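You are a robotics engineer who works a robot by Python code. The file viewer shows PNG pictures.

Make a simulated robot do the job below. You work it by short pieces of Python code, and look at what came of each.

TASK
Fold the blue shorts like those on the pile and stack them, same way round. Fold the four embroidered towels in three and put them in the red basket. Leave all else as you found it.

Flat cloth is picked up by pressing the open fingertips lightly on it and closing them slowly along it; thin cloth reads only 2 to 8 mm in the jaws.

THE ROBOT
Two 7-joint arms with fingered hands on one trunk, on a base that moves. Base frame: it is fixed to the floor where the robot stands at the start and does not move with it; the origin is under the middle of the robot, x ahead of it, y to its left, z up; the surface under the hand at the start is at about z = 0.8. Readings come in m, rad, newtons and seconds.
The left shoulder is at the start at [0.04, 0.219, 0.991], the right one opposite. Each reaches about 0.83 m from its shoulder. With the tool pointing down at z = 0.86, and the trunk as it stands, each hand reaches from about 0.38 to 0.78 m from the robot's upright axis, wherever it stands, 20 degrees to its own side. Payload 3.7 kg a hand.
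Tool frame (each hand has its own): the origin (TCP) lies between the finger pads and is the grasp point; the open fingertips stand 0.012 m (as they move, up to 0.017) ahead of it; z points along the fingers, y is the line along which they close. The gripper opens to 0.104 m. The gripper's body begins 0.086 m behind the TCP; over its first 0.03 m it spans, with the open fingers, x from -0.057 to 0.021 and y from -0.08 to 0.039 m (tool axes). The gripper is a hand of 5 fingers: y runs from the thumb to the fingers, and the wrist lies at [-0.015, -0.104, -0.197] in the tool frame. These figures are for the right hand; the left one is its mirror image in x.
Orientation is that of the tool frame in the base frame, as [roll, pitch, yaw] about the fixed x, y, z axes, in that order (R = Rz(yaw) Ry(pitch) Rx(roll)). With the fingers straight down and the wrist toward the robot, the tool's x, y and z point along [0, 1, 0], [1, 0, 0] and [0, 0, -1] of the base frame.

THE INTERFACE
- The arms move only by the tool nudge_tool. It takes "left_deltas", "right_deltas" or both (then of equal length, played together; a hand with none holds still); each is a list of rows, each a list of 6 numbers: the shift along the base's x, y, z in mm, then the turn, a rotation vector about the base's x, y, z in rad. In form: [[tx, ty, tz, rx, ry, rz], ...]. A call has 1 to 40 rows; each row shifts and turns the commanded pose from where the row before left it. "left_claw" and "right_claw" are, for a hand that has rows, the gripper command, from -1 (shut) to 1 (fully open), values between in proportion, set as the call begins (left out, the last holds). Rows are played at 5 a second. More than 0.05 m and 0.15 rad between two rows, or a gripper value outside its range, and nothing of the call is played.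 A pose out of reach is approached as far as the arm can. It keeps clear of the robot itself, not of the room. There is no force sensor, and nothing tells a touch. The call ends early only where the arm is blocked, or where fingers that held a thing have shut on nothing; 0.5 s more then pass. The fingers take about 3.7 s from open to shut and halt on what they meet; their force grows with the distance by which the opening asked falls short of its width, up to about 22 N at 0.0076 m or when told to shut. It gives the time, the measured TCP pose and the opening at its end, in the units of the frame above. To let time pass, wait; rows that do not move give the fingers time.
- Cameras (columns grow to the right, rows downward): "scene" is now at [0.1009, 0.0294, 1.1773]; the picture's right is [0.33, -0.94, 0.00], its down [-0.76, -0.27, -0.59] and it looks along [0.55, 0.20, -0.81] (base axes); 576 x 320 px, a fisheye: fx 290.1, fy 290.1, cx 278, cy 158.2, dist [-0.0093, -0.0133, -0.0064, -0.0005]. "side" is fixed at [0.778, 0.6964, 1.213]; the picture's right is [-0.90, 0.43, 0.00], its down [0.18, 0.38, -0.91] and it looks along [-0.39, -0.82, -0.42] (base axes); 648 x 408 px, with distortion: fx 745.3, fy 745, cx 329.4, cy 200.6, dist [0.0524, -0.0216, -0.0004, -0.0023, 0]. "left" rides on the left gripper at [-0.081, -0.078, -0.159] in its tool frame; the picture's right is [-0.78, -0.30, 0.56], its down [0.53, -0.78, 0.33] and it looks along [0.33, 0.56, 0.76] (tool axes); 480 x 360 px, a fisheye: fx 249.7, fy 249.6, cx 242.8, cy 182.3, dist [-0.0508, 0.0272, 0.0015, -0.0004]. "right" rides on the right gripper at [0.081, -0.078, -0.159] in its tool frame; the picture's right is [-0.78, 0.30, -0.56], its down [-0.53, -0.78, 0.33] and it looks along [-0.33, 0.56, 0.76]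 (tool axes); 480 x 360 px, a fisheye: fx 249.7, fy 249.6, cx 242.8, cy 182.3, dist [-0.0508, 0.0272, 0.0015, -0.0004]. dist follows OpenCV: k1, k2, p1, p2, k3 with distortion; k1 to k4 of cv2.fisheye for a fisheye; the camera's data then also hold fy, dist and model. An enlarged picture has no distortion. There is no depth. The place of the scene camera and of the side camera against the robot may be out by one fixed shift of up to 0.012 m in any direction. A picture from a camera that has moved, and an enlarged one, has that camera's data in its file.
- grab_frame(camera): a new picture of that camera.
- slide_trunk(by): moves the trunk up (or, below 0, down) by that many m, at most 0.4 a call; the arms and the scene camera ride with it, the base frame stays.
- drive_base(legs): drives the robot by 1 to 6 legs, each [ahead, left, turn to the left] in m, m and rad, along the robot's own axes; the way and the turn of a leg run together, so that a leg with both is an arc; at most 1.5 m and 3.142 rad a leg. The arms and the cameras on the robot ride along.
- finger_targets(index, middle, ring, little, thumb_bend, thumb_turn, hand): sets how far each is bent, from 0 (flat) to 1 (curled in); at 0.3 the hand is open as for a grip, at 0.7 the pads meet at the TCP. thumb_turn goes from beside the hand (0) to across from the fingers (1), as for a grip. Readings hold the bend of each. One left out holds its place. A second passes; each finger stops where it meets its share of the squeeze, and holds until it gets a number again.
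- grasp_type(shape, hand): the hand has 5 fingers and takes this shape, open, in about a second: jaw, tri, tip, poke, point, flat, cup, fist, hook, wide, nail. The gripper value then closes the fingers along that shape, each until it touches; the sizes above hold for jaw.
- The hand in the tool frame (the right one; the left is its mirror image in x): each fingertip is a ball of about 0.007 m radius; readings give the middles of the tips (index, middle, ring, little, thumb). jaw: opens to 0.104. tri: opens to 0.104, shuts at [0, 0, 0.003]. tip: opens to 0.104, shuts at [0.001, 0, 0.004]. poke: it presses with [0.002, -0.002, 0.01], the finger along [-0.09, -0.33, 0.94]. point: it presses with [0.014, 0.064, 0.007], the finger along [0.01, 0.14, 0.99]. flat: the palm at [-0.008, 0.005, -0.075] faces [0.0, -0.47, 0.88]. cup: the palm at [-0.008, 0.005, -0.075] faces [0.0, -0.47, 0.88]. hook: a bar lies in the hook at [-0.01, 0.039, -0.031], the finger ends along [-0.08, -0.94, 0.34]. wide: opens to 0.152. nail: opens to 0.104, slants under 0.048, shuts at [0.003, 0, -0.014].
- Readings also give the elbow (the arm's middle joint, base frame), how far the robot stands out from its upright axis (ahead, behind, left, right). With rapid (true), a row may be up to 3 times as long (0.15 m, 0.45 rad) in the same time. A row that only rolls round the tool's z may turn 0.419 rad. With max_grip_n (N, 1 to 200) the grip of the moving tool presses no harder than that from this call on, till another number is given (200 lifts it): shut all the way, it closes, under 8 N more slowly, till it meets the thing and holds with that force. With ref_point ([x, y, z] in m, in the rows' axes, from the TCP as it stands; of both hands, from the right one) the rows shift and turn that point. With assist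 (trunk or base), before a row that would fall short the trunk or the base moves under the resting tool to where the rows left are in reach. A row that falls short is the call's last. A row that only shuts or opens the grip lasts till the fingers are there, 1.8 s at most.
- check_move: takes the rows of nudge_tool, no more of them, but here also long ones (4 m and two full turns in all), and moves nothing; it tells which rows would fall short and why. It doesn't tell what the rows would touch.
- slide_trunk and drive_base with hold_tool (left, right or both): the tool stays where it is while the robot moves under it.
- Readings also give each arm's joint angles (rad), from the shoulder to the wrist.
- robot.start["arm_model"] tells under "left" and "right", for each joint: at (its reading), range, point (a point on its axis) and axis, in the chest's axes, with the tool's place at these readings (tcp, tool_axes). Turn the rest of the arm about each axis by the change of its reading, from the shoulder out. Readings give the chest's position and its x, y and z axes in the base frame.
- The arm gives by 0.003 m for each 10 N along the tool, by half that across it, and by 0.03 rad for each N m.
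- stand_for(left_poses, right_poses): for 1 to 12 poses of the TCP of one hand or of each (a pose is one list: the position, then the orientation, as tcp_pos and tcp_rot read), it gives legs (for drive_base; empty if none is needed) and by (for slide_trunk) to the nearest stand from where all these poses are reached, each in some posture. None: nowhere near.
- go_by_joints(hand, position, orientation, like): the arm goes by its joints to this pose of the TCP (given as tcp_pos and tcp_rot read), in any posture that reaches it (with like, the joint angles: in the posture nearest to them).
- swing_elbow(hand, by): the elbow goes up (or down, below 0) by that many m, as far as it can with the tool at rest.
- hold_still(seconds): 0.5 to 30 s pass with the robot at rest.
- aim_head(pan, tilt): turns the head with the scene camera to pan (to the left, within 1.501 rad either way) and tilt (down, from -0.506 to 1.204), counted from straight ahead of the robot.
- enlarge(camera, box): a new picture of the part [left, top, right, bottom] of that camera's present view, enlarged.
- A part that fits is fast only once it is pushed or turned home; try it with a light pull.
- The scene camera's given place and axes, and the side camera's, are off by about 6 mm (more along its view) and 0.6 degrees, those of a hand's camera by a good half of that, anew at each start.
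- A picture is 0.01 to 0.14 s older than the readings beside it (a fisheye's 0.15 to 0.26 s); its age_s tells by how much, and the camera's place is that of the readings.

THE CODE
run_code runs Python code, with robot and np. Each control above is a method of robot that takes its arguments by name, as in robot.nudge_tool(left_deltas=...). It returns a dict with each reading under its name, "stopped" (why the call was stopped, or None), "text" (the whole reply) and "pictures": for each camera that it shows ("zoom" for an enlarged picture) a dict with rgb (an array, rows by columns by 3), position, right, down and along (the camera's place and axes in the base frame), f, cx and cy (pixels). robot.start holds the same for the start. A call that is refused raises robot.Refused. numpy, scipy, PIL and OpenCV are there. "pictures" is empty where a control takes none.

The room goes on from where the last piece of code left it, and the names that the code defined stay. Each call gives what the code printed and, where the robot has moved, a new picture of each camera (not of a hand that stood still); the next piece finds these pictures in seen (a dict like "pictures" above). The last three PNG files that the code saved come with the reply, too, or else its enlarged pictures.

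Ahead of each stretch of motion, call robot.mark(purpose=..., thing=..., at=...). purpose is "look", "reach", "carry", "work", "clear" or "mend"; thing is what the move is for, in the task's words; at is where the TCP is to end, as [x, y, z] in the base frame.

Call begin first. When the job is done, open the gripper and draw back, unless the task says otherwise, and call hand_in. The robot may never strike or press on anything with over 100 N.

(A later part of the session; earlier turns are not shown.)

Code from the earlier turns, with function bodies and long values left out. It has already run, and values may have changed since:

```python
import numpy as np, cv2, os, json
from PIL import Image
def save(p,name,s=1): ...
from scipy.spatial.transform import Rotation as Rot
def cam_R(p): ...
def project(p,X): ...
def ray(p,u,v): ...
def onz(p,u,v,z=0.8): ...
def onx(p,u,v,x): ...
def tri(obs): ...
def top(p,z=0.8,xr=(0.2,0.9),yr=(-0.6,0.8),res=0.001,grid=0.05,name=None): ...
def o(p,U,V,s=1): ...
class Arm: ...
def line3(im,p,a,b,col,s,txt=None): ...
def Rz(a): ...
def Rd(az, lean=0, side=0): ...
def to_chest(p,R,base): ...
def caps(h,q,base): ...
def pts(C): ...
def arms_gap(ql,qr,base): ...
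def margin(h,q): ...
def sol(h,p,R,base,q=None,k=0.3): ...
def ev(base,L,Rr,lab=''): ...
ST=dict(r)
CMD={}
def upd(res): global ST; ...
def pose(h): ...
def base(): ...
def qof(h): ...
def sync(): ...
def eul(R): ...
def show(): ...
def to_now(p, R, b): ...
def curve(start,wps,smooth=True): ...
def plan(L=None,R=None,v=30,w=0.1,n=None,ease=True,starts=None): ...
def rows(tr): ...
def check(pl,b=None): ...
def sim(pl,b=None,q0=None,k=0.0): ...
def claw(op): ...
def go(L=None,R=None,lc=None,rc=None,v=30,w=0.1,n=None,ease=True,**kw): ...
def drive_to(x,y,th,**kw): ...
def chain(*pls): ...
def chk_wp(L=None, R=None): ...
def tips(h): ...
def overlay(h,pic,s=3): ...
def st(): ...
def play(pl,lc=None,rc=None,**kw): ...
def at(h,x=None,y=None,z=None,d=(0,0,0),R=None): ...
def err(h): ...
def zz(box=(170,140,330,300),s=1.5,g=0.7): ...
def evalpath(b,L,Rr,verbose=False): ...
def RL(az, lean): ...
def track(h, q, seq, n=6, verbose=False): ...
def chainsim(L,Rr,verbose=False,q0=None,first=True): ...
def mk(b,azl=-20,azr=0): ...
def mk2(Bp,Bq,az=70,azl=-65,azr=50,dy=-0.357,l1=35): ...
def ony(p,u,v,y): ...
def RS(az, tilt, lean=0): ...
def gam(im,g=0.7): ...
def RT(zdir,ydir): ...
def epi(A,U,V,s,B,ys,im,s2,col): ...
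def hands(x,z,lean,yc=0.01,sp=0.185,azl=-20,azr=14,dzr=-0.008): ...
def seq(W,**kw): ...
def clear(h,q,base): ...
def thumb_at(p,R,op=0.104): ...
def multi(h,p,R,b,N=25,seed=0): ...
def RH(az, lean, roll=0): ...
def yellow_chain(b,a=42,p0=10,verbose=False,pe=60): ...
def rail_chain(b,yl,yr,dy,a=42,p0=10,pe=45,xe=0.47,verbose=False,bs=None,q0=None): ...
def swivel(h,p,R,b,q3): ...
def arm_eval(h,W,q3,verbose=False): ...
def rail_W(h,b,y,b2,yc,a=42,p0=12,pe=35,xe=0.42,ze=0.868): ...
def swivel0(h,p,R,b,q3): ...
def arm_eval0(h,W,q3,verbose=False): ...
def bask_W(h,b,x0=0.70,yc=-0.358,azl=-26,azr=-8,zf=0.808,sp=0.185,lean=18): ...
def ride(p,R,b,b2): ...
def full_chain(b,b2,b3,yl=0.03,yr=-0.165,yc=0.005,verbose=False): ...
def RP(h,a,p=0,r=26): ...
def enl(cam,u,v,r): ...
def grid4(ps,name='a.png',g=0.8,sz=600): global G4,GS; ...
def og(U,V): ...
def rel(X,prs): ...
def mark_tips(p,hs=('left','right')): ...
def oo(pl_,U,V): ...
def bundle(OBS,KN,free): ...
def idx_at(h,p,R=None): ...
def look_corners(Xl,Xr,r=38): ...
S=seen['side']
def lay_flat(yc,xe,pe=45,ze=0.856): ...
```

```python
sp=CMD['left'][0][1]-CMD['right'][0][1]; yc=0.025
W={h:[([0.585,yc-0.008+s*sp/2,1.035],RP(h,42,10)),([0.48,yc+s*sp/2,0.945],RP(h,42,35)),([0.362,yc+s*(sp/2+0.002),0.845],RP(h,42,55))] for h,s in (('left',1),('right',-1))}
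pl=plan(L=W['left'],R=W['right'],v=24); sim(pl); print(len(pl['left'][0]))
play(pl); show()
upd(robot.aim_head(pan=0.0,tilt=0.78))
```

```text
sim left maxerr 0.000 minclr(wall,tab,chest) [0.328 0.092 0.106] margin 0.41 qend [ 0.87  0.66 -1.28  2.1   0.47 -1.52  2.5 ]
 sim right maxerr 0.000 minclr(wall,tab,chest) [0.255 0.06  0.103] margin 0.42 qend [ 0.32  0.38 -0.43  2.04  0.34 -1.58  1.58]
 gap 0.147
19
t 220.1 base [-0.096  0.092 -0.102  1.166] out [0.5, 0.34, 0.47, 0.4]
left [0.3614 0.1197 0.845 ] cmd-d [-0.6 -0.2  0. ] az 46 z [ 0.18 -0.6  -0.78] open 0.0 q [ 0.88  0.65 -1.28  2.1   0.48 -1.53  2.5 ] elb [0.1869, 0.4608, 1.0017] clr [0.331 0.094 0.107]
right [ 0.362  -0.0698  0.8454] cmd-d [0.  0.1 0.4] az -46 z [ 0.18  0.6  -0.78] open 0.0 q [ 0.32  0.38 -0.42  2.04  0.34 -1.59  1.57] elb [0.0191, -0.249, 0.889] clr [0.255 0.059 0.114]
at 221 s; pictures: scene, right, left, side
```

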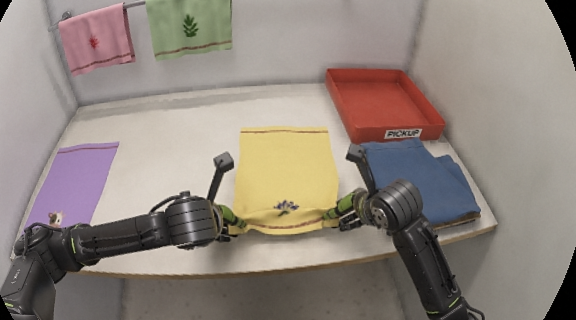

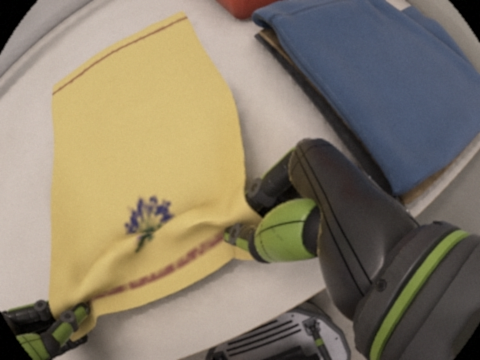

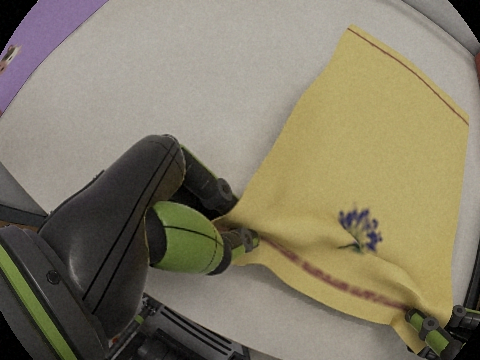

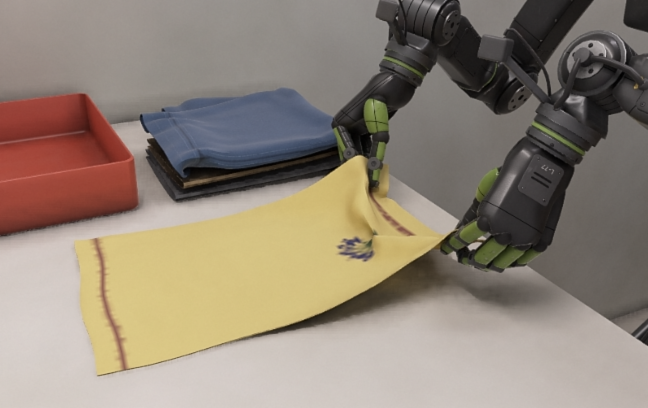

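```python
robot.mark(purpose='clear',thing='yellow towel',at=[0.40,0.16,0.90])
W={h:[at(h,d=(-0.006,s*0.002,-0.003),R=RP(h,42,62)),at(h,d=(-0.02,s*0.018,-0.003),R=RP(h,42,66)),at(h,d=(-0.028,s*0.036,0.008),R=RP(h,42,66)),at(h,d=(-0.005,s*0.04,0.05),R=RP(h,36,66,40))] for h,s in (('left',1),('right',-1))}
p1=plan(L=W['left'][:1],R=W['right'][:1],n=4,ease=False)
st0={h:W[h][0] for h in W}
p2=plan(L=W['left'][1:],R=W['right'][1:],v=16,starts=st0)
pl={h:(np.vstack([p1[h][0],p2[h][0][1:]]),Rot.concatenate([p1[h][1],p2[h][1][1:]])) for h in p1}
def join(*ps): return {h:(np.vstack([ps[0][h][0]]+[p[h][0][1:] for p in ps[1:]]),Rot.concatenate([ps[0][h][1]]+[p[h][1][1:] for p in ps[1:]])) for h in ps[0]}
def ends(p): return {h:(p[h][0][-1],p[h][1][-1].as_matrix()) for h in p}
sim(pl); print(len(pl['left'][0]))
play(pl,lc=0.05,rc=0.05); show()
C=robot.grab_frame(camera='scene')['pictures']['scene']; S=robot.grab_frame(camera='side')['pictures']['side']
a=top(C,0.802,(0.26,0.80),(-0.2,0.25),0.0008); b=top(S,0.802,(0.26,0.80),(-0.2,0.25),0.0008); Image.fromarray(np.hstack([a,b])).save('a.png')
```

```text
sim left maxerr 0.000 minclr(wall,tab,chest) [0.301 0.092 0.108] margin 0.32 qend [ 1.06  0.71 -1.22  2.11  0.82 -1.69  2.21]
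 sim right maxerr 0.000 minclr(wall,tab,chest) [0.229 0.046 0.112] margin 0.12 qend [ 0.56  0.44 -0.45  2.01  0.51 -1.88  1.39]
 gap 0.152
12
t 224.8 base [-0.096  0.092 -0.102  1.165] out [0.53, 0.34, 0.48, 0.42]
left [0.3566 0.16   0.8939] cmd-d [-0.4  0.1 -1.1] az 41 z [-0.02 -0.45 -0.89] open 0.0504 q [ 1.06  0.71 -1.21  2.11  0.82 -1.69  2.21] elb [0.206, 0.4761, 1.049] clr [0.316 0.158 0.132]
right [ 0.3571 -0.1102  0.8952] cmd-d [ 0.1 -0.3  0.2] az -41 z [-0.02  0.46 -0.89] open 0.05 q [ 0.56  0.46 -0.44  2.02  0.52 -1.88  1.39] elb [0.075, -0.278, 0.9309] clr [0.226 0.094 0.146]
at 225 s; pictures: scene, right, left, side, a.png
```

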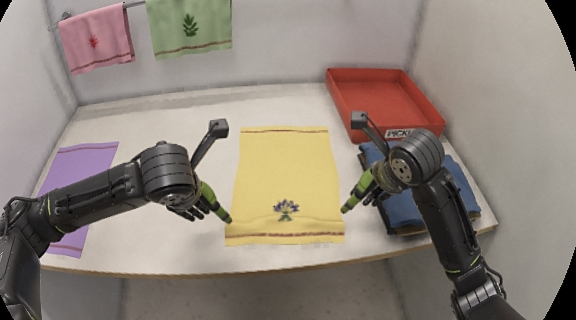

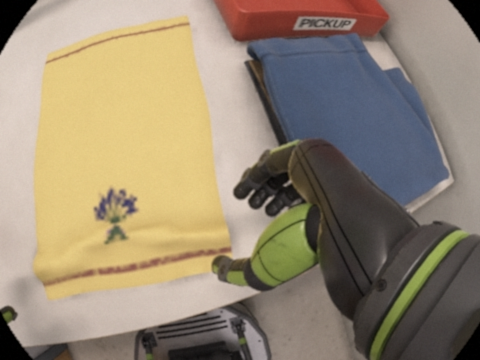

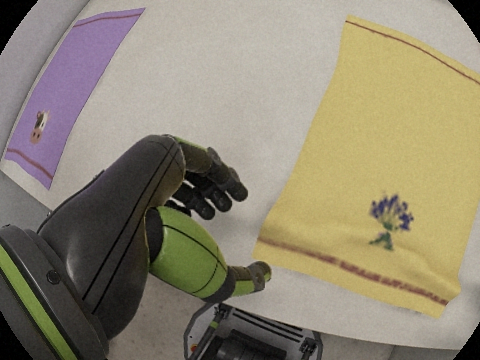

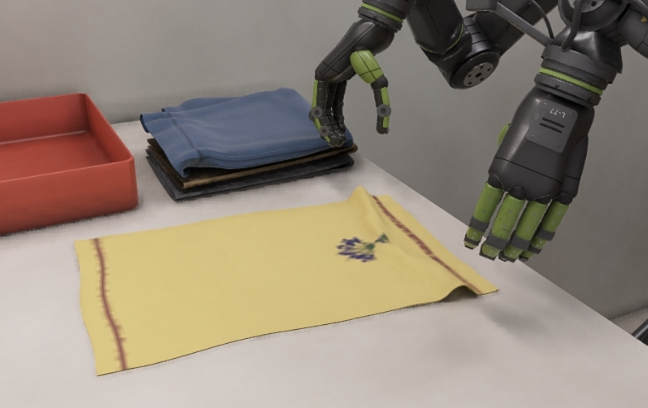

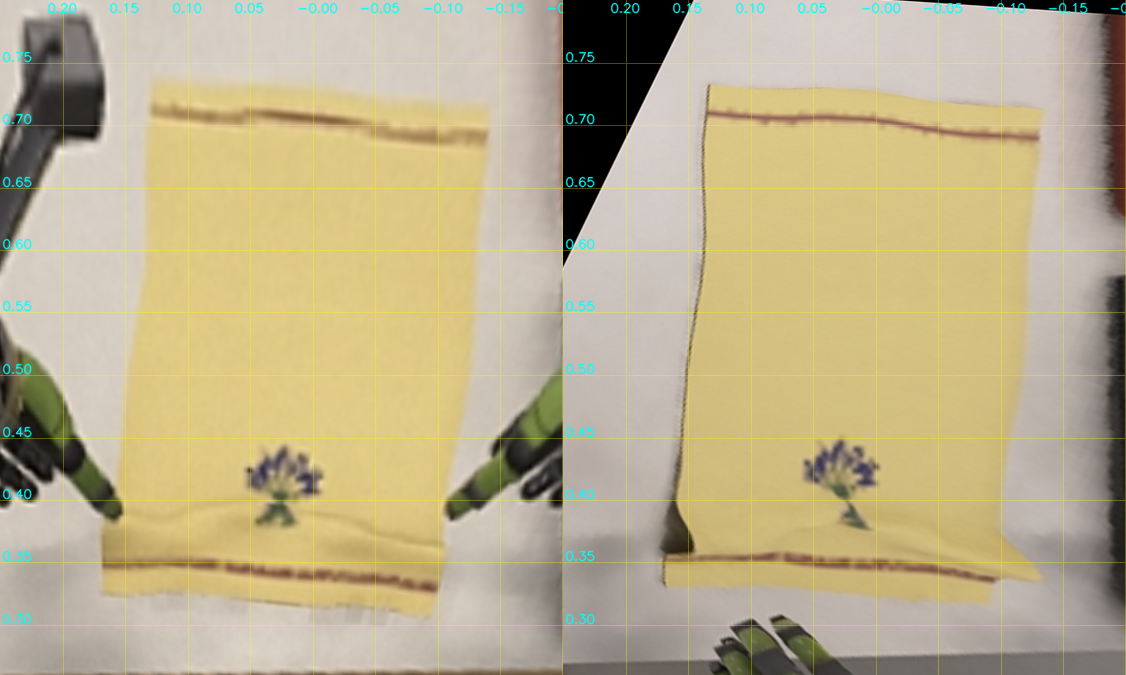

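```python
b3=(0.14,0.015,-0.34,1.166)
for azl,azr,sp in [(-20,-6,0.2),(-18,-4,0.2),(-22,-6,0.196),(-20,-4,0.196)]:
    ql=swivel0('left',*bask_W('left',b3,azl=azl,sp=sp)[3],-1.5)[0]; qr=swivel0('right',*bask_W('right',b3,azr=azr,sp=sp)[3],-0.6)[0]
    print(azl,azr,sp,round(arms_gap(ql,qr,b3),3),np.round(clear('right',qr,b3),3))
Lp=robot.grab_frame(camera='left')['pictures']['left']; Rp=robot.grab_frame(camera='right')['pictures']['right']
a=top(Lp,0.802,(0.26,0.80),(-0.2,0.25),0.0008); b=top(Rp,0.802,(0.26,0.80),(-0.2,0.25),0.0008); Image.fromarray(np.hstack([a,b])).save('a.png')
def pinch_pts(c,ang,sp=0.196):
    v=np.array([-np.sin(np.radians(ang)),np.cos(np.radians(ang))]); c=np.array(c); return c+v*sp/2,c-v*sp/2
pL,pR=pinch_pts((0.443,0.018),-5); AZL,AZR=-22,-6
W={h:[([p[0]-0.025,p[1]+s*0.018,0.875],Rd(az-5+s*18,0)),([p[0],p[1],0.835],Rd(az-5)),([p[0],p[1],z],Rd(az-5))] for h,s,p,az,z in (('left',1,pL,AZL,0.8115),('right',-1,pR,AZR,0.810))}
pl=plan(L=W['left'],R=W['right'],v=18,w=0.12); sim(pl); print(len(pl['left'][0]),check(pl))
```

```text
-20 -6 0.2 0.016 [0.024 0.012 0.159]
-18 -4 0.2 0.013 [0.02  0.012 0.159]
-22 -6 0.196 0.016 [0.025 0.012 0.158]
-20 -4 0.196 0.013 [0.022 0.012 0.159]
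 sim left maxerr 0.000 minclr(wall,tab,chest) [0.315 0.077 0.133] margin 0.32 qend [ 1.17  0.58 -1.53  1.62  0.74 -0.95  0.89]
 sim right maxerr 0.000 minclr(wall,tab,chest) [0.228 0.075 0.138] margin 0.12 qend [ 0.73  0.42 -0.9   1.66  0.29 -1.42  0.94]
 gap 0.012
17 every row is in reach
at 225 s; pictures: scene, side, a.png
```

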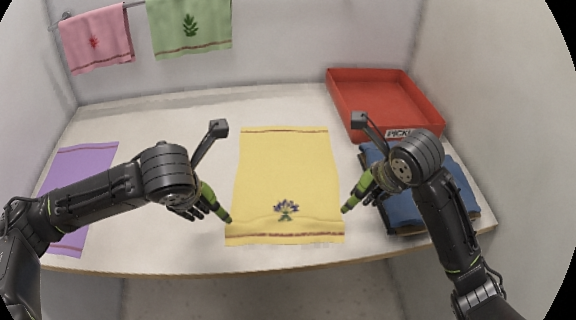

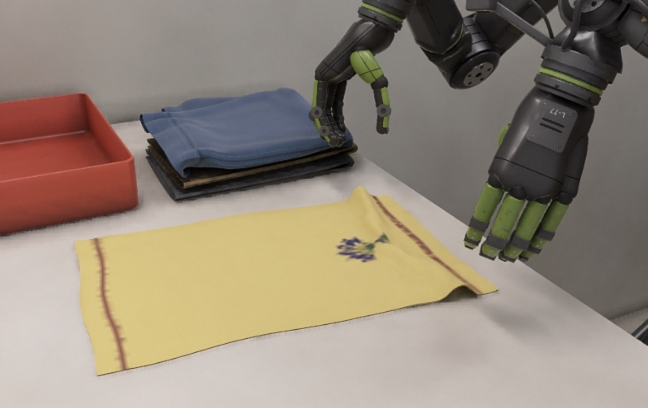

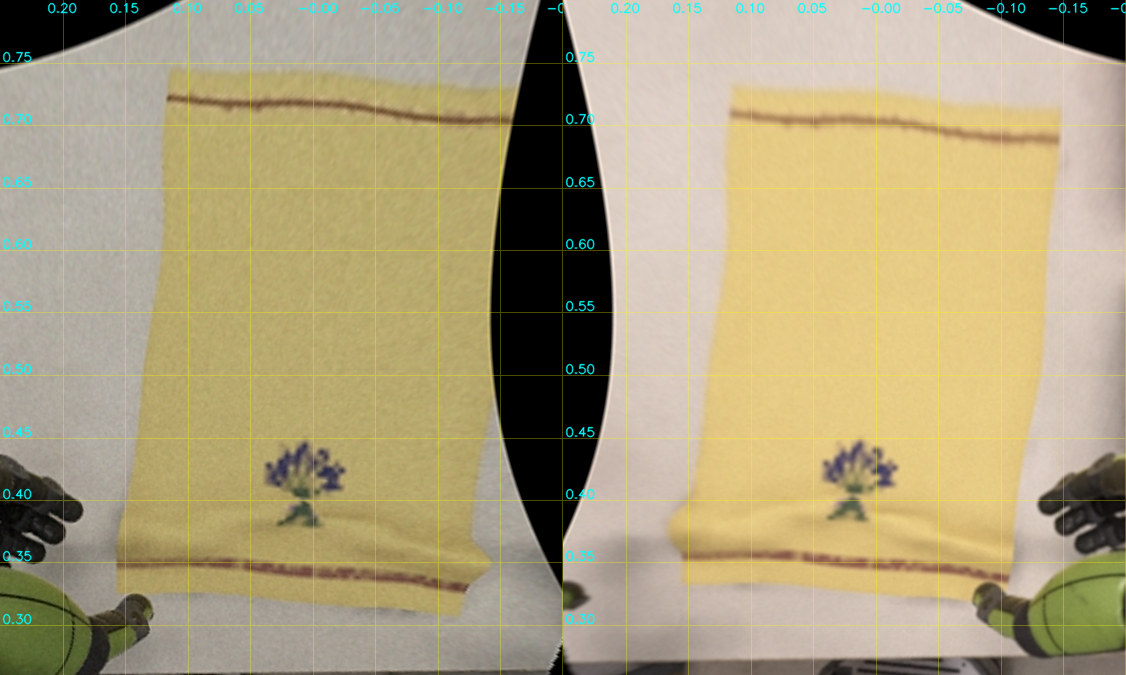

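```python
pL,pR=pinch_pts((0.445,0.012),-5)
W={h:[([p[0]-0.025,p[1]+s*0.02,0.875],Rd(az-5+s*18,0)),([p[0],p[1],0.835],Rd(az-5)),([p[0],p[1],z],Rd(az-5))] for h,s,p,az,z in (('left',1,pL,AZL,0.8115),('right',-1,pR,AZR,0.810))}
robot.mark(purpose='reach',thing='yellow towel',at=[*pL.round(3).tolist(),0.811])
go(L=W['left'],R=W['right'],v=18,w=0.12); show()
print(np.round(tips('left'),4)); print(np.round(tips('right'),4))
zz()
```

```text
t 228.5 base [-0.096  0.092 -0.102  1.166] out [0.62, 0.34, 0.44, 0.41]
left [0.4531 0.1099 0.8139] cmd-d [-0.4  0.3  2.4] az -27 z [ 0.  0. -1.] open 0.05 q [ 1.18  0.55 -1.52  1.61  0.73 -0.97  0.9 ] elb [0.236, 0.4301, 1.061] clr [0.362 0.081 0.183]
right [ 0.4371 -0.0856  0.8117] cmd-d [0.6 0.  1.7] az -11 z [-0. -0. -1.] open 0.05 q [ 0.71  0.42 -0.87  1.66  0.29 -1.43  0.92] elb [0.1109, -0.2658, 0.952] clr [0.238 0.071 0.14 ]
[[0.4791 0.0906 0.8104]
 [0.4866 0.1054 0.8105]
 [0.4931 0.1198 0.8132]
 [0.5025 0.1321 0.8257]
 [0.4233 0.1245 0.8108]]
[[ 0.4708 -0.0866  0.8076]
 [ 0.4658 -0.1026  0.8089]
 [ 0.4638 -0.1183  0.8121]
 [ 0.4633 -0.134   0.8237]
 [ 0.405  -0.0792  0.8087]]
at 228 s; pictures: scene, right, left, side, a.png
```

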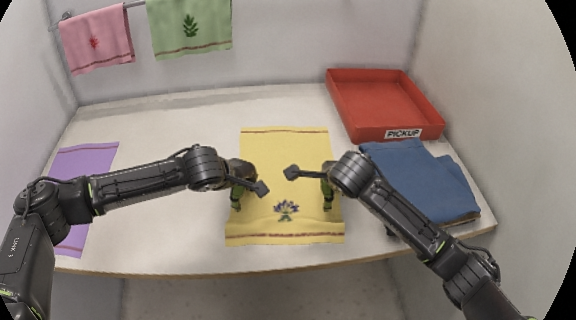

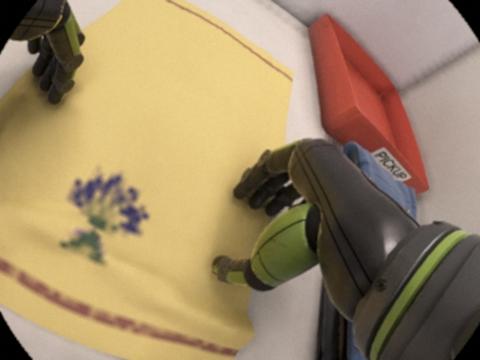

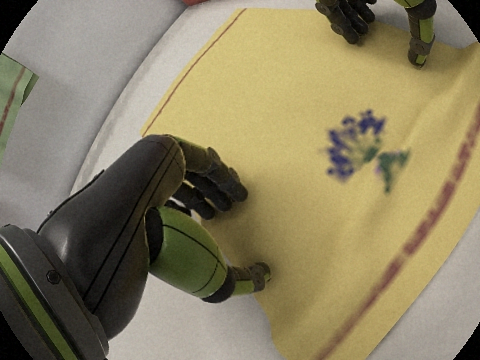

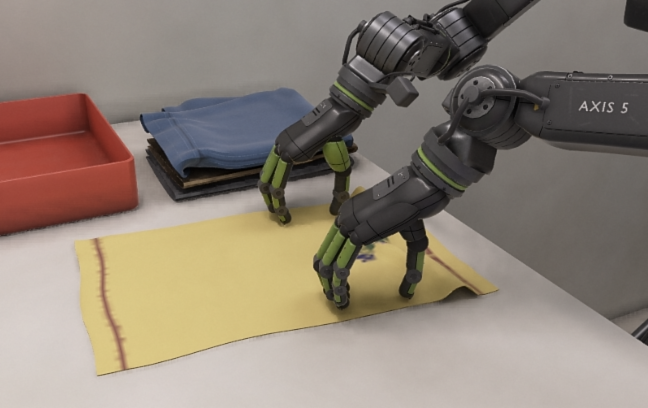

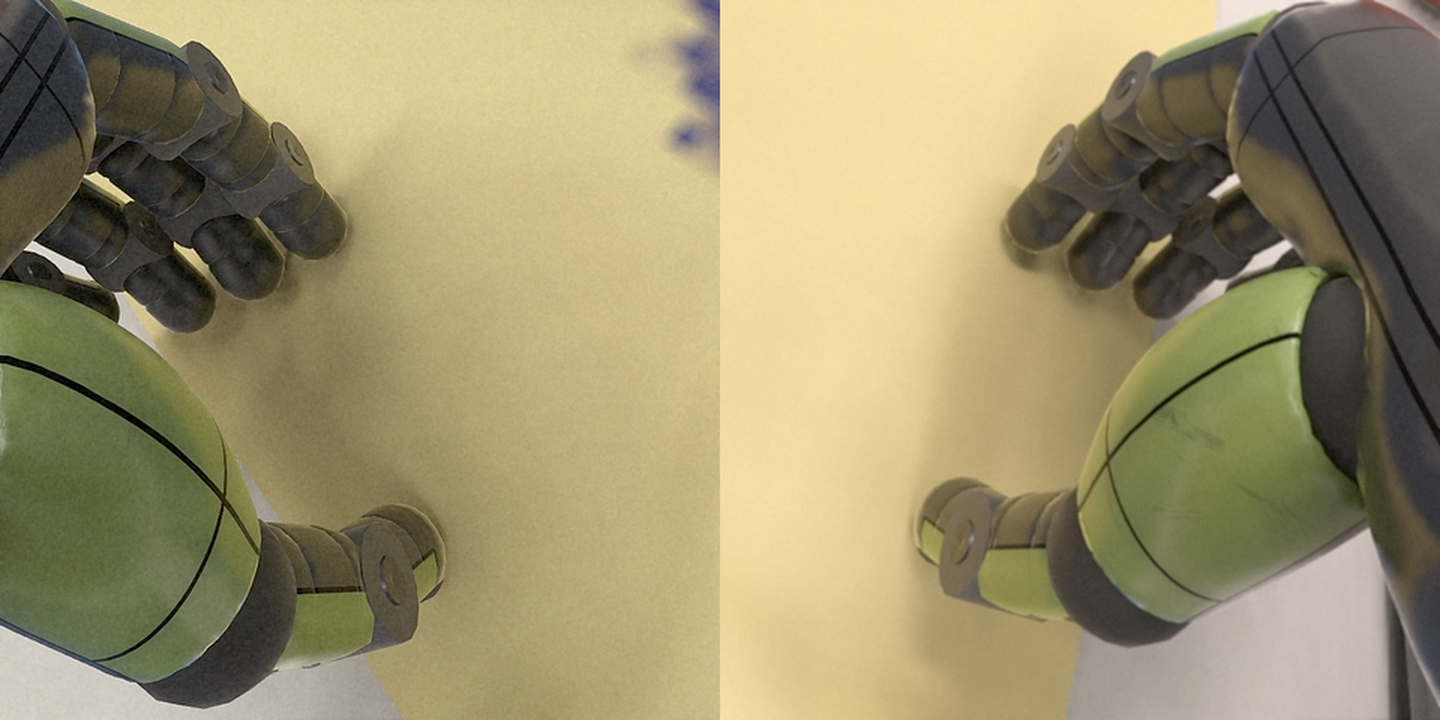

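```python
go(L=[at('left',d=(0,0,-0.0002))],R=[at('right',d=(0,0,-0.0008))],lc=0,rc=0,n=11,ease=False); show()
zz()
```

```text
t 233.0 base [-0.097  0.092 -0.102  1.166] out [0.6, 0.34, 0.44, 0.41]
left [0.4533 0.1077 0.8156] cmd-d [-0.2 -1.9  4.3] az -27 z [ 0.01 -0.01 -1.  ] open 0.0 q [ 1.18  0.55 -1.52  1.61  0.73 -0.96  0.89] elb [0.236, 0.429, 1.0609] clr [0.362 0.082 0.183]
right [ 0.4374 -0.0842  0.8128] cmd-d [0.9 1.4 3.6] az -11 z [ 0.  0. -1.] open 0.0 q [ 0.71  0.42 -0.87  1.66  0.29 -1.42  0.92] elb [0.1109, -0.2651, 0.9521] clr [0.239 0.072 0.139]
at 233 s; pictures: scene, right, left, side, a.png
```

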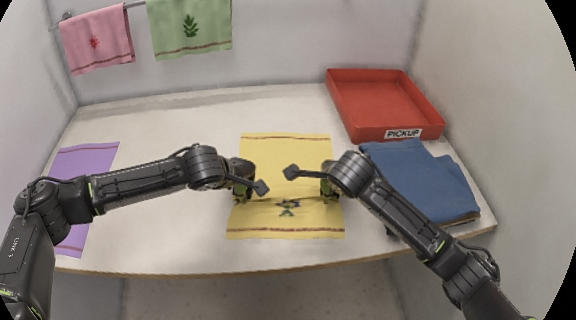

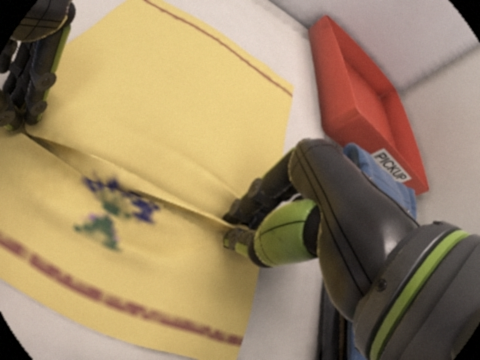

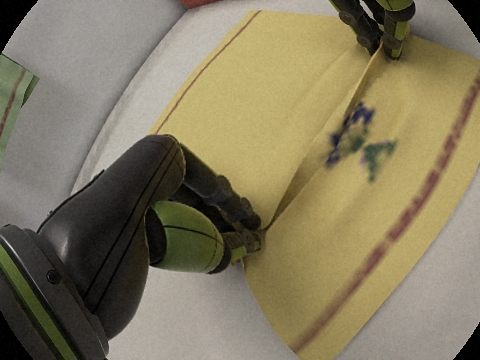

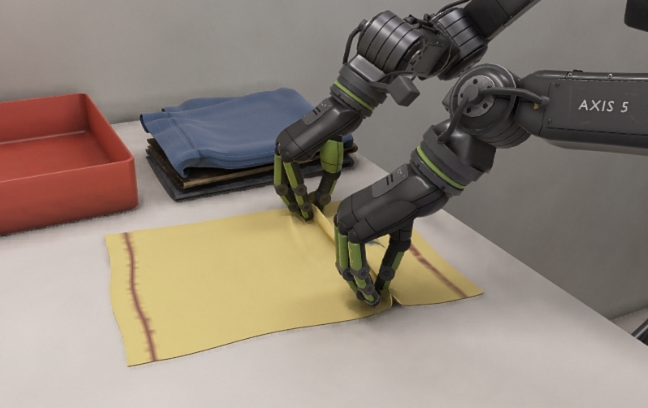

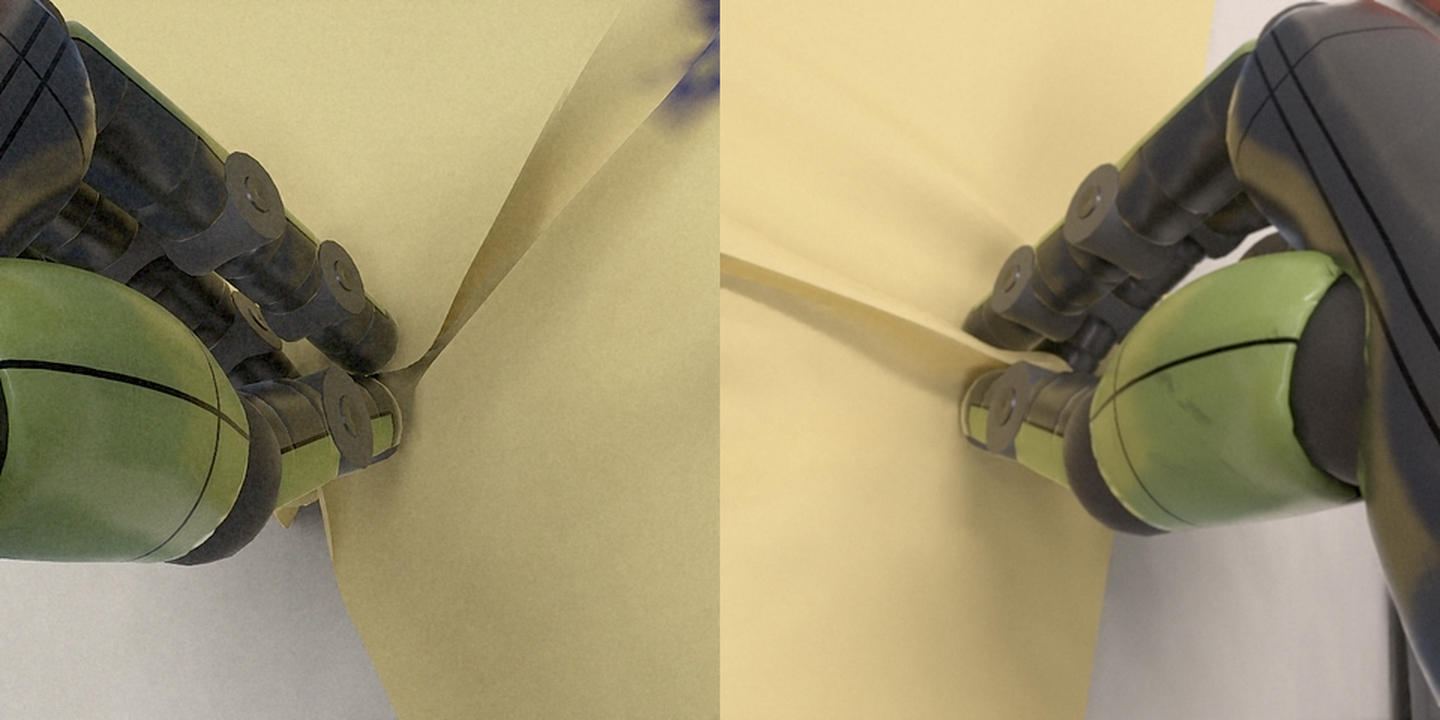

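```python
ps=[enl('side',385,285,45),enl('right',35,120,35),enl('left',265,235,35),enl('side',330,225,45)]
grid4(ps,g=0.7)
```

```text
at 233 s; pictures: a.png
```

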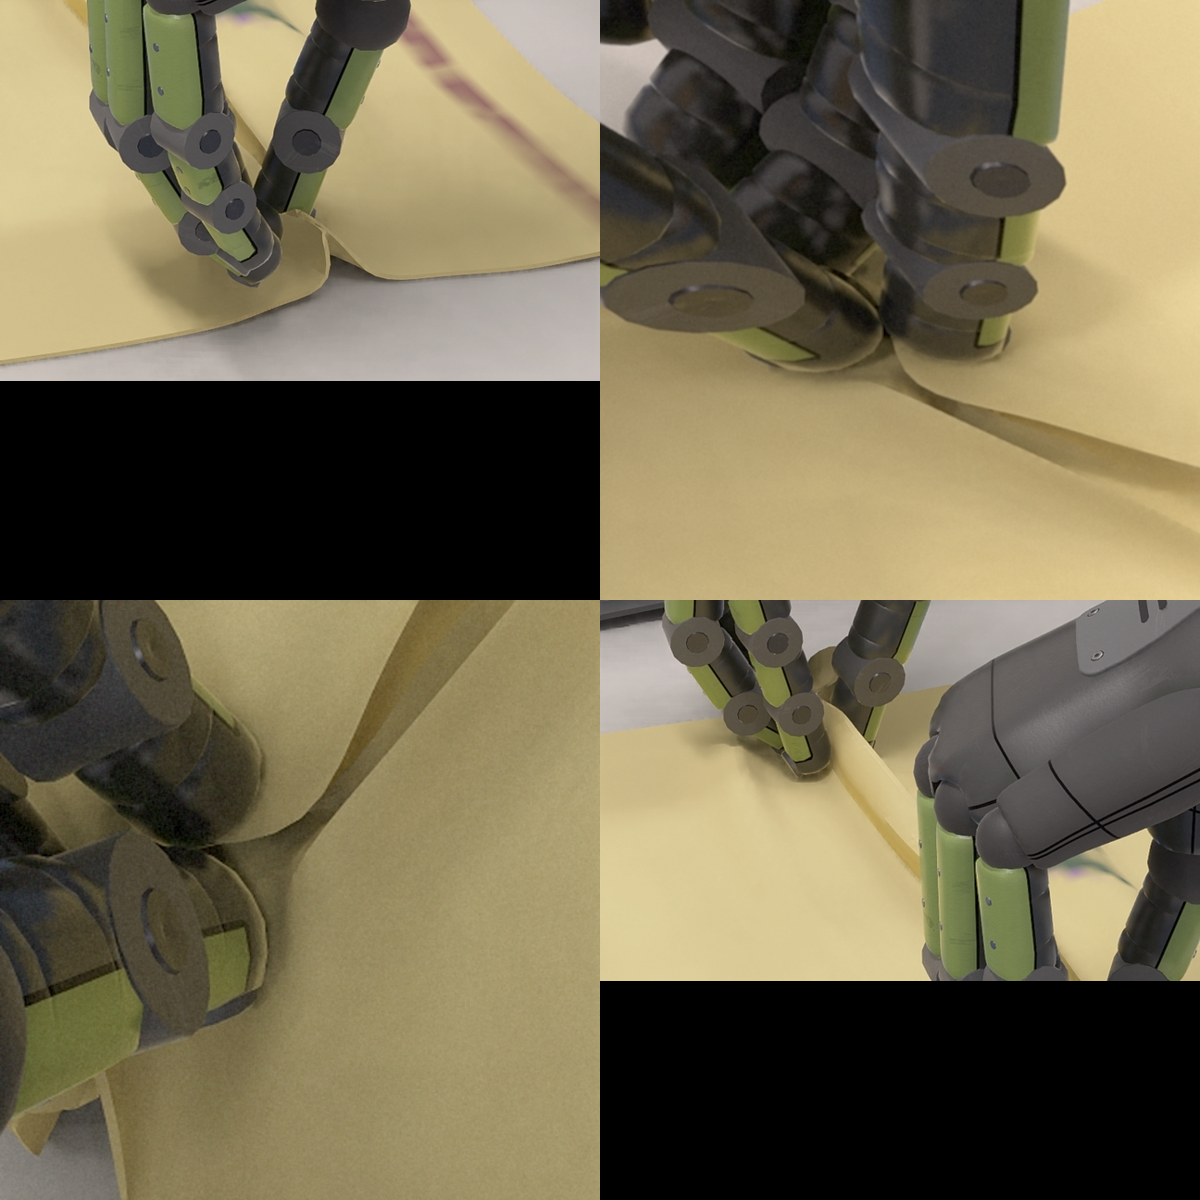

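```python
robot.mark(purpose='carry',thing='yellow towel',at=[0.72,-0.26,0.83])
go(L=[at('left',d=(0,-0.002,0.032))],R=[at('right',d=(0,0.002,0.034))],n=4); show()
ps=[enl('side',365,255,90),enl('right',100,160,100),enl('left',290,200,90),enl('scene',285,200,70)]
grid4(ps,g=0.7)
```

```text
t 234.3 base [-0.095  0.092 -0.102  1.166] out [0.6, 0.34, 0.44, 0.41]
left [0.4531 0.1078 0.8432] cmd-d [-0.4  0.2 -0.1] az -27 z [-0.  0. -1.] open 0.0 q [ 1.22  0.56 -1.5   1.66  0.78 -1.03  0.88] elb [0.24, 0.4329, 1.074] clr [0.36  0.111 0.187]
right [ 0.4371 -0.0837  0.8432] cmd-d [ 0.6 -0.1 -0. ] az -11 z [-0.  0. -1.] open 0.0 q [ 0.77  0.43 -0.86  1.71  0.34 -1.51  0.92] elb [0.1212, -0.2691, 0.9641] clr [0.234 0.089 0.145]
at 234 s; pictures: scene, right, left, side, a.png
```

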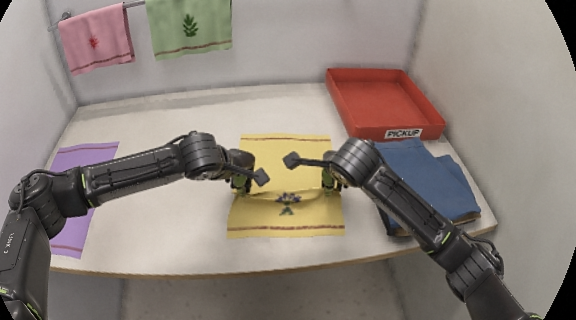

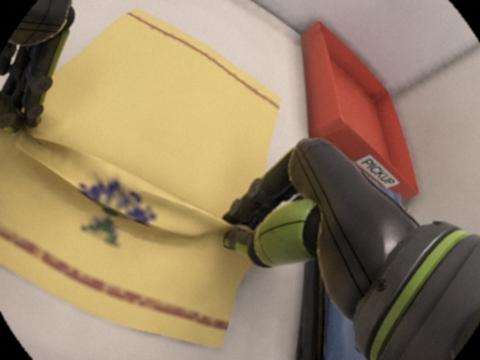

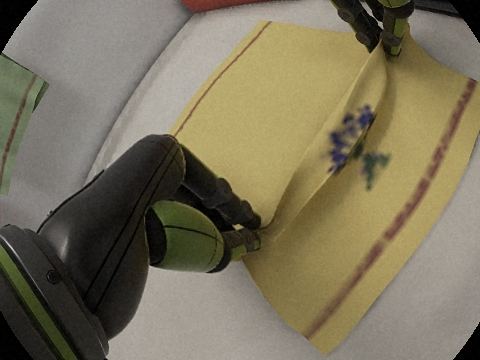

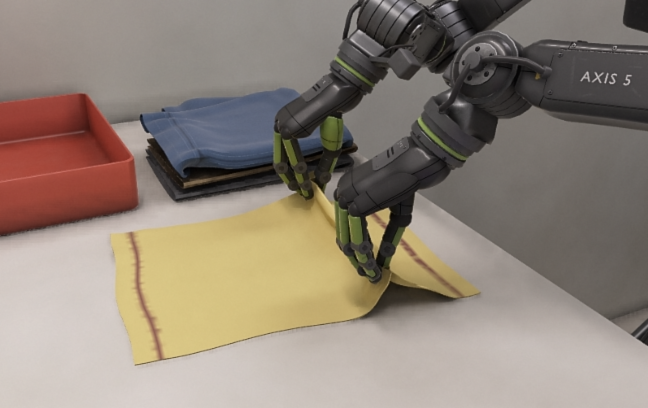

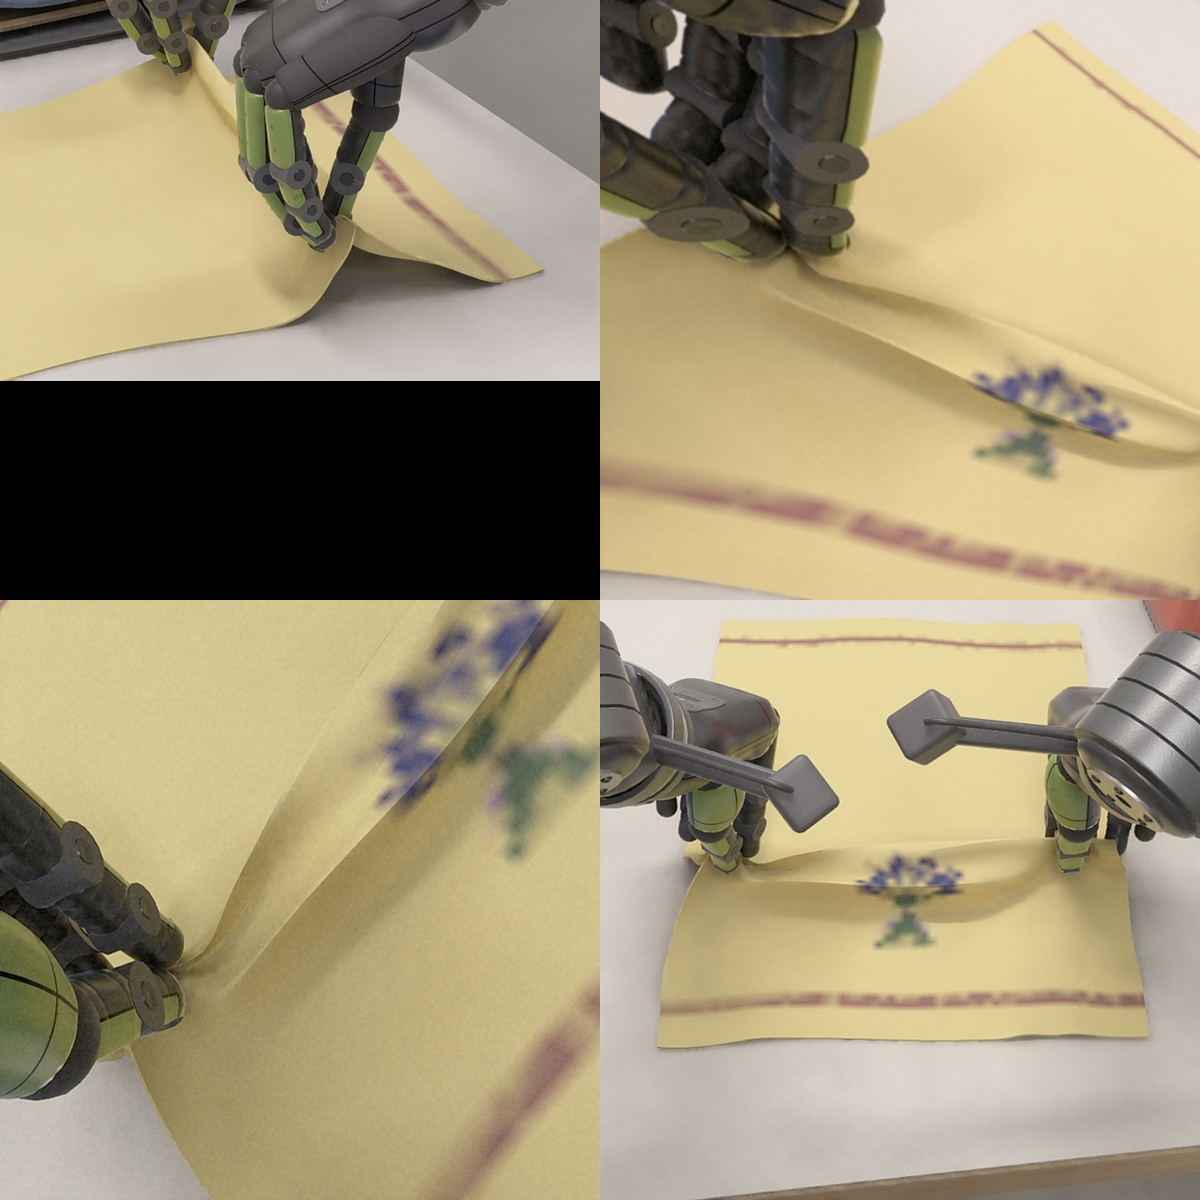

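```python
SP=float(np.linalg.norm((CMD['left'][0]-CMD['right'][0])[:2])); print(SP)
def HB(x,z,lean,yc=-0.36,ang=0):
    a,b_=pinch_pts((x,yc),ang,SP); return ([*a,z],RL(AZL+ang,lean)),([*b_,z],RL(AZR+ang,lean))
b3=(0.135,0.015,-0.34,base()[3])
cl,cr=[ride(*x,b3,base())[:2] for x in HB(0.66,1.175,22)]
print(np.round(cl[0],3),np.round(cr[0],3))
m=HB(0.475,0.99,8,0.005,-3); m2=HB(0.49,1.12,16,-0.04,4)
pl=plan(L=[m[0],m2[0],cl],R=[m[1],m2[1],cr],v=28); Q=sim(pl); print(len(pl['left'][0]),check(pl))
Wb=[HB(0.66,1.175,22),HB(0.68,1.075,20),HB(0.74,1.025,22),HB(0.83,0.94,24),HB(0.72,0.83,18)]
print(chainsim([(*cl,base())]+[(*w[0],b3) for w in Wb],[(*cr,base())]+[(*w[1],b3) for w in Wb],True,q0=Q,first=False)[0])
```

```text
0.19201553768742816
[ 0.481 -0.056  1.175] [ 0.526 -0.242  1.175]
 sim left maxerr 0.000 minclr(wall,tab,chest) [0.357 0.108 0.1  ] margin 0.35 qend [ 1.82 -0.05 -1.38  1.27  0.77 -1.59  1.13]
 sim right maxerr 0.000 minclr(wall,tab,chest) [0.172 0.089 0.144] margin 0.36 qend [ 1.28  0.62 -0.47  1.41  0.9  -1.38  0.15]
 gap 0.011
19 every row is in reach
   l [ 0.66 -0.26  1.18] [ 1.82 -0.05 -1.38  1.26  0.77 -1.58  1.13] e 0.000 [0.228 0.173 0.1  ] m 0.35
   l [ 0.68 -0.26  1.08] [ 1.66 -0.01 -1.48  1.31  0.67 -1.48  1.22] e 0.000 [0.228 0.154 0.103] m 0.36
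   l [ 0.74 -0.26  1.02] [ 1.57 -0.02 -1.55  1.12  0.59 -1.28  1.19] e 0.000 [0.223 0.122 0.113] m 0.39
   l [ 0.83 -0.26  0.94] [ 1.42 -0.19 -1.6   0.51  0.53 -0.83  1.06] e 0.000 [0.136 0.118 0.09 ] m 0.21
   l [ 0.72 -0.26  0.83] [ 1.25 -0.08 -1.69  0.95  0.37 -1.07  1.39] e 0.000 [0.153 0.015 0.092] m 0.25
   r [ 0.66 -0.46  1.18] [ 1.28  0.62 -0.47  1.41  0.9  -1.38  0.15] e 0.000 [0.025 0.175 0.205] m 0.62
   r [ 0.68 -0.46  1.08] [ 1.09  0.61 -0.49  1.41  0.85 -1.21  0.13] e 0.000 [0.025 0.127 0.199] m 0.65
   r [ 0.74 -0.46  1.02] [ 1.1   0.48 -0.54  1.14  0.8  -0.99  0.03] e 0.000 [0.025 0.118 0.177] m 0.83
   r [ 0.83 -0.46  0.94] [ 1.36  0.12 -0.46  0.13  1.07 -0.51 -0.64] e 0.006 [0.025 0.114 0.134] m 0.10
   r [ 0.72 -0.46  0.83] [ 0.84  0.44 -0.57  0.98  0.81 -0.67 -0.11] e 0.000 [0.026 0.012 0.139] m 0.35
[0.    0.136 0.015 0.09  0.209 0.006 0.025 0.012 0.134 0.096 0.008]
at 234 s; pictures: scene, side
```

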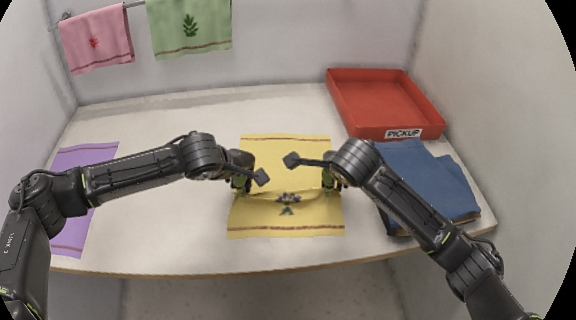

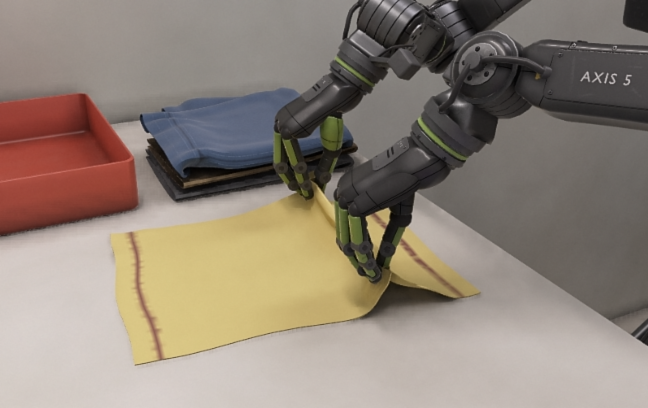

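```python
b3=(0.14,0.005,-0.32,base()[3])
cl,cr=[ride(*x,b3,base())[:2] for x in HB(0.66,1.175,22)]
pl=plan(L=[m[0],m2[0],cl],R=[m[1],m2[1],cr],v=26); play(pl); show()
S=enl('side',330,150,150); save(S,'a.png',2)
```

```text
t 239.5 base [-0.095  0.09  -0.102  1.166] out [0.68, 0.34, 0.27, 0.48]
left [ 0.47   -0.0587  1.1751] cmd-d [-0.9 -0.3  0.1] az -11 z [ 0.37  0.08 -0.93] open 0.0 q [ 1.86 -0.04 -1.41  1.31  0.82 -1.58  1.16] elb [0.261, 0.2439, 1.2599] clr [0.398 0.367 0.099]
right [ 0.5125 -0.2462  1.1745] cmd-d [ 0.1 -0.4 -0.5] az 6 z [ 0.36  0.09 -0.93] open 0.0 q [ 1.26  0.65 -0.44  1.49  0.89 -1.42  0.19] elb [0.1519, -0.3379, 1.104] clr [0.162 0.208 0.209]
at 240 s; pictures: scene, right, left, side, a.png
```

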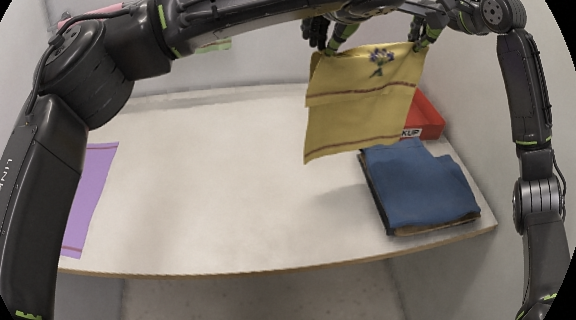

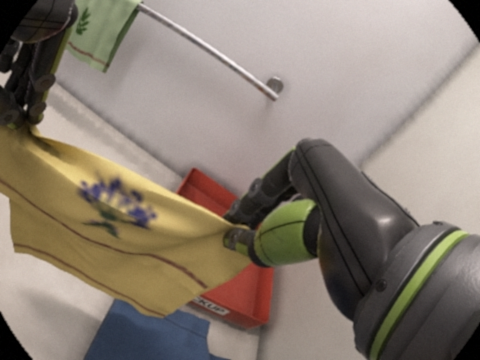

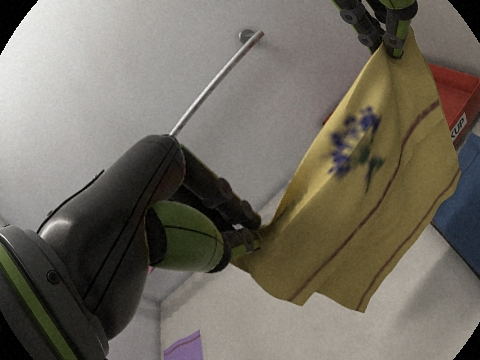

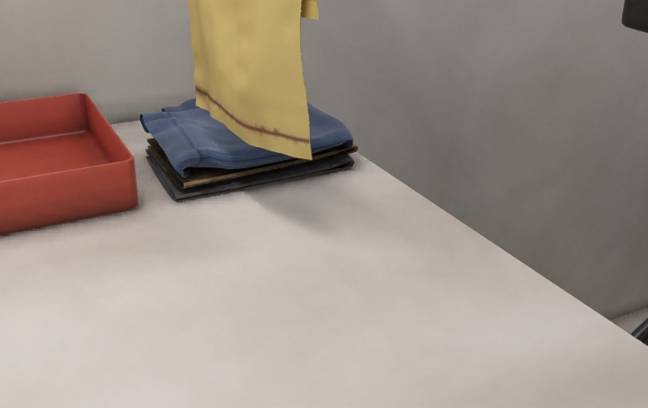

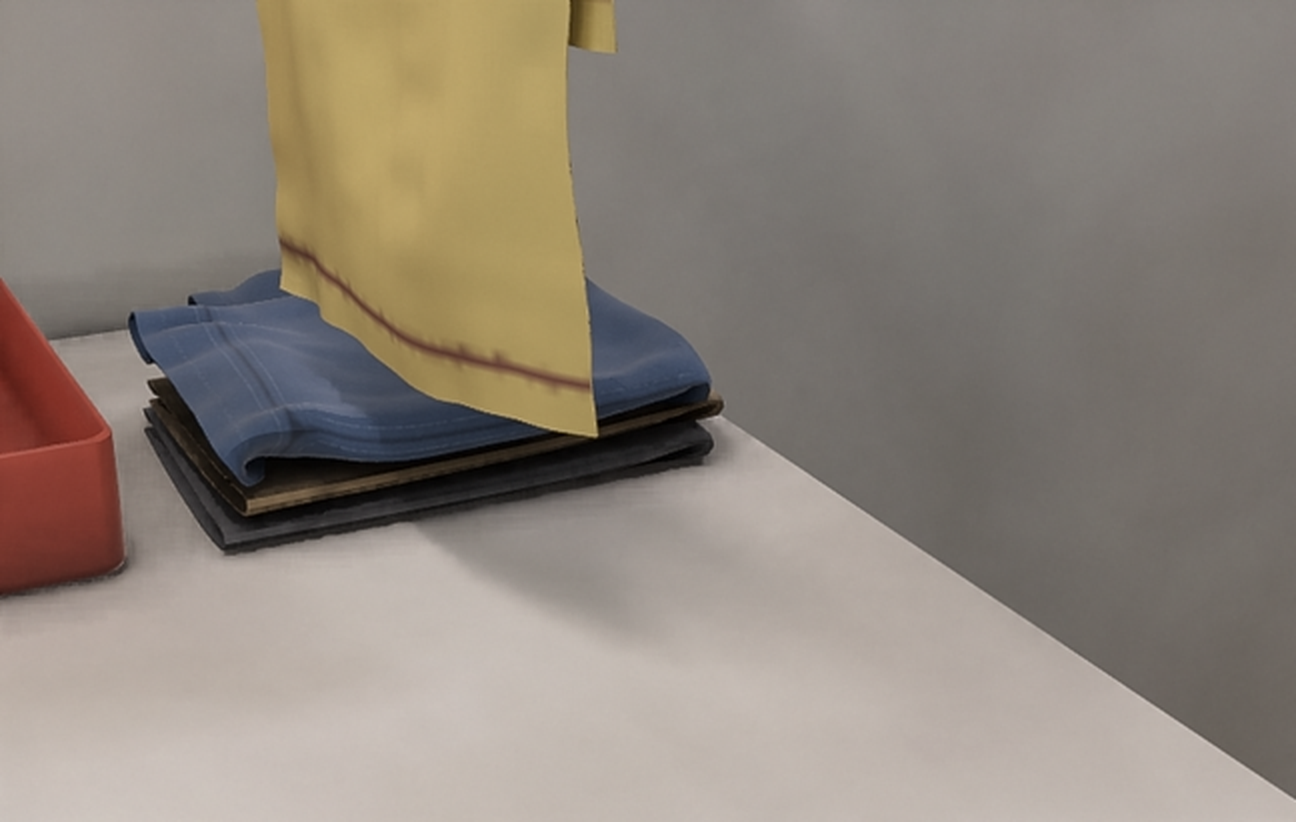

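```python
P=seen
print('B left',tri([(P['side'],311,159),(P['scene'],304,164),(P['left'],364,311),(P['right'],16,253)]))
print('A left',tri([(P['side'],318,18),(P['scene'],305,106),(P['left'],301,305)]))
print('B right',tri([(P['side'],196,104),(P['right'],164,317),(P['left'],459,192)]))
print('A right',tri([(P['scene'],416,84),(P['right'],204,290)]))
drive_to(*b3[:3]); show()
```

```text
B left (array([ 0.4594, -0.0278,  0.8991]), [0.003, 0.0059, 0.007, 0.0052])
A left (array([ 0.4519, -0.0155,  1.0607]), [0.0011, 0.0045, 0.0038])
B right (array([ 0.5126, -0.282 ,  0.8964]), [0.0046, 0.0145, 0.019])
A right (array([ 0.5043, -0.2708,  1.0824]), [0.0007, 0.0007])
t 243.3 base [ 0.14   0.003 -0.316  1.166] out [0.68, 0.34, 0.27, 0.48]
left [ 0.6592 -0.2625  1.1744] cmd-d [0. 0. 0.] az -24 z [ 0.37  0.   -0.93] open 0.0 q [ 1.86 -0.04 -1.41  1.32  0.82 -1.58  1.16] elb [0.5211, 0.0779, 1.2601] clr [0.228 0.176 0.099]
right [ 0.6613 -0.4552  1.1747] cmd-d [0. 0. 0.] az -6 z [ 0.37  0.01 -0.93] open 0.0 q [ 1.26  0.65 -0.44  1.49  0.89 -1.42  0.19] elb [0.2881, -0.468, 1.1039] clr [0.024 0.169 0.209]
at 243 s; pictures: scene, right, left, side
```

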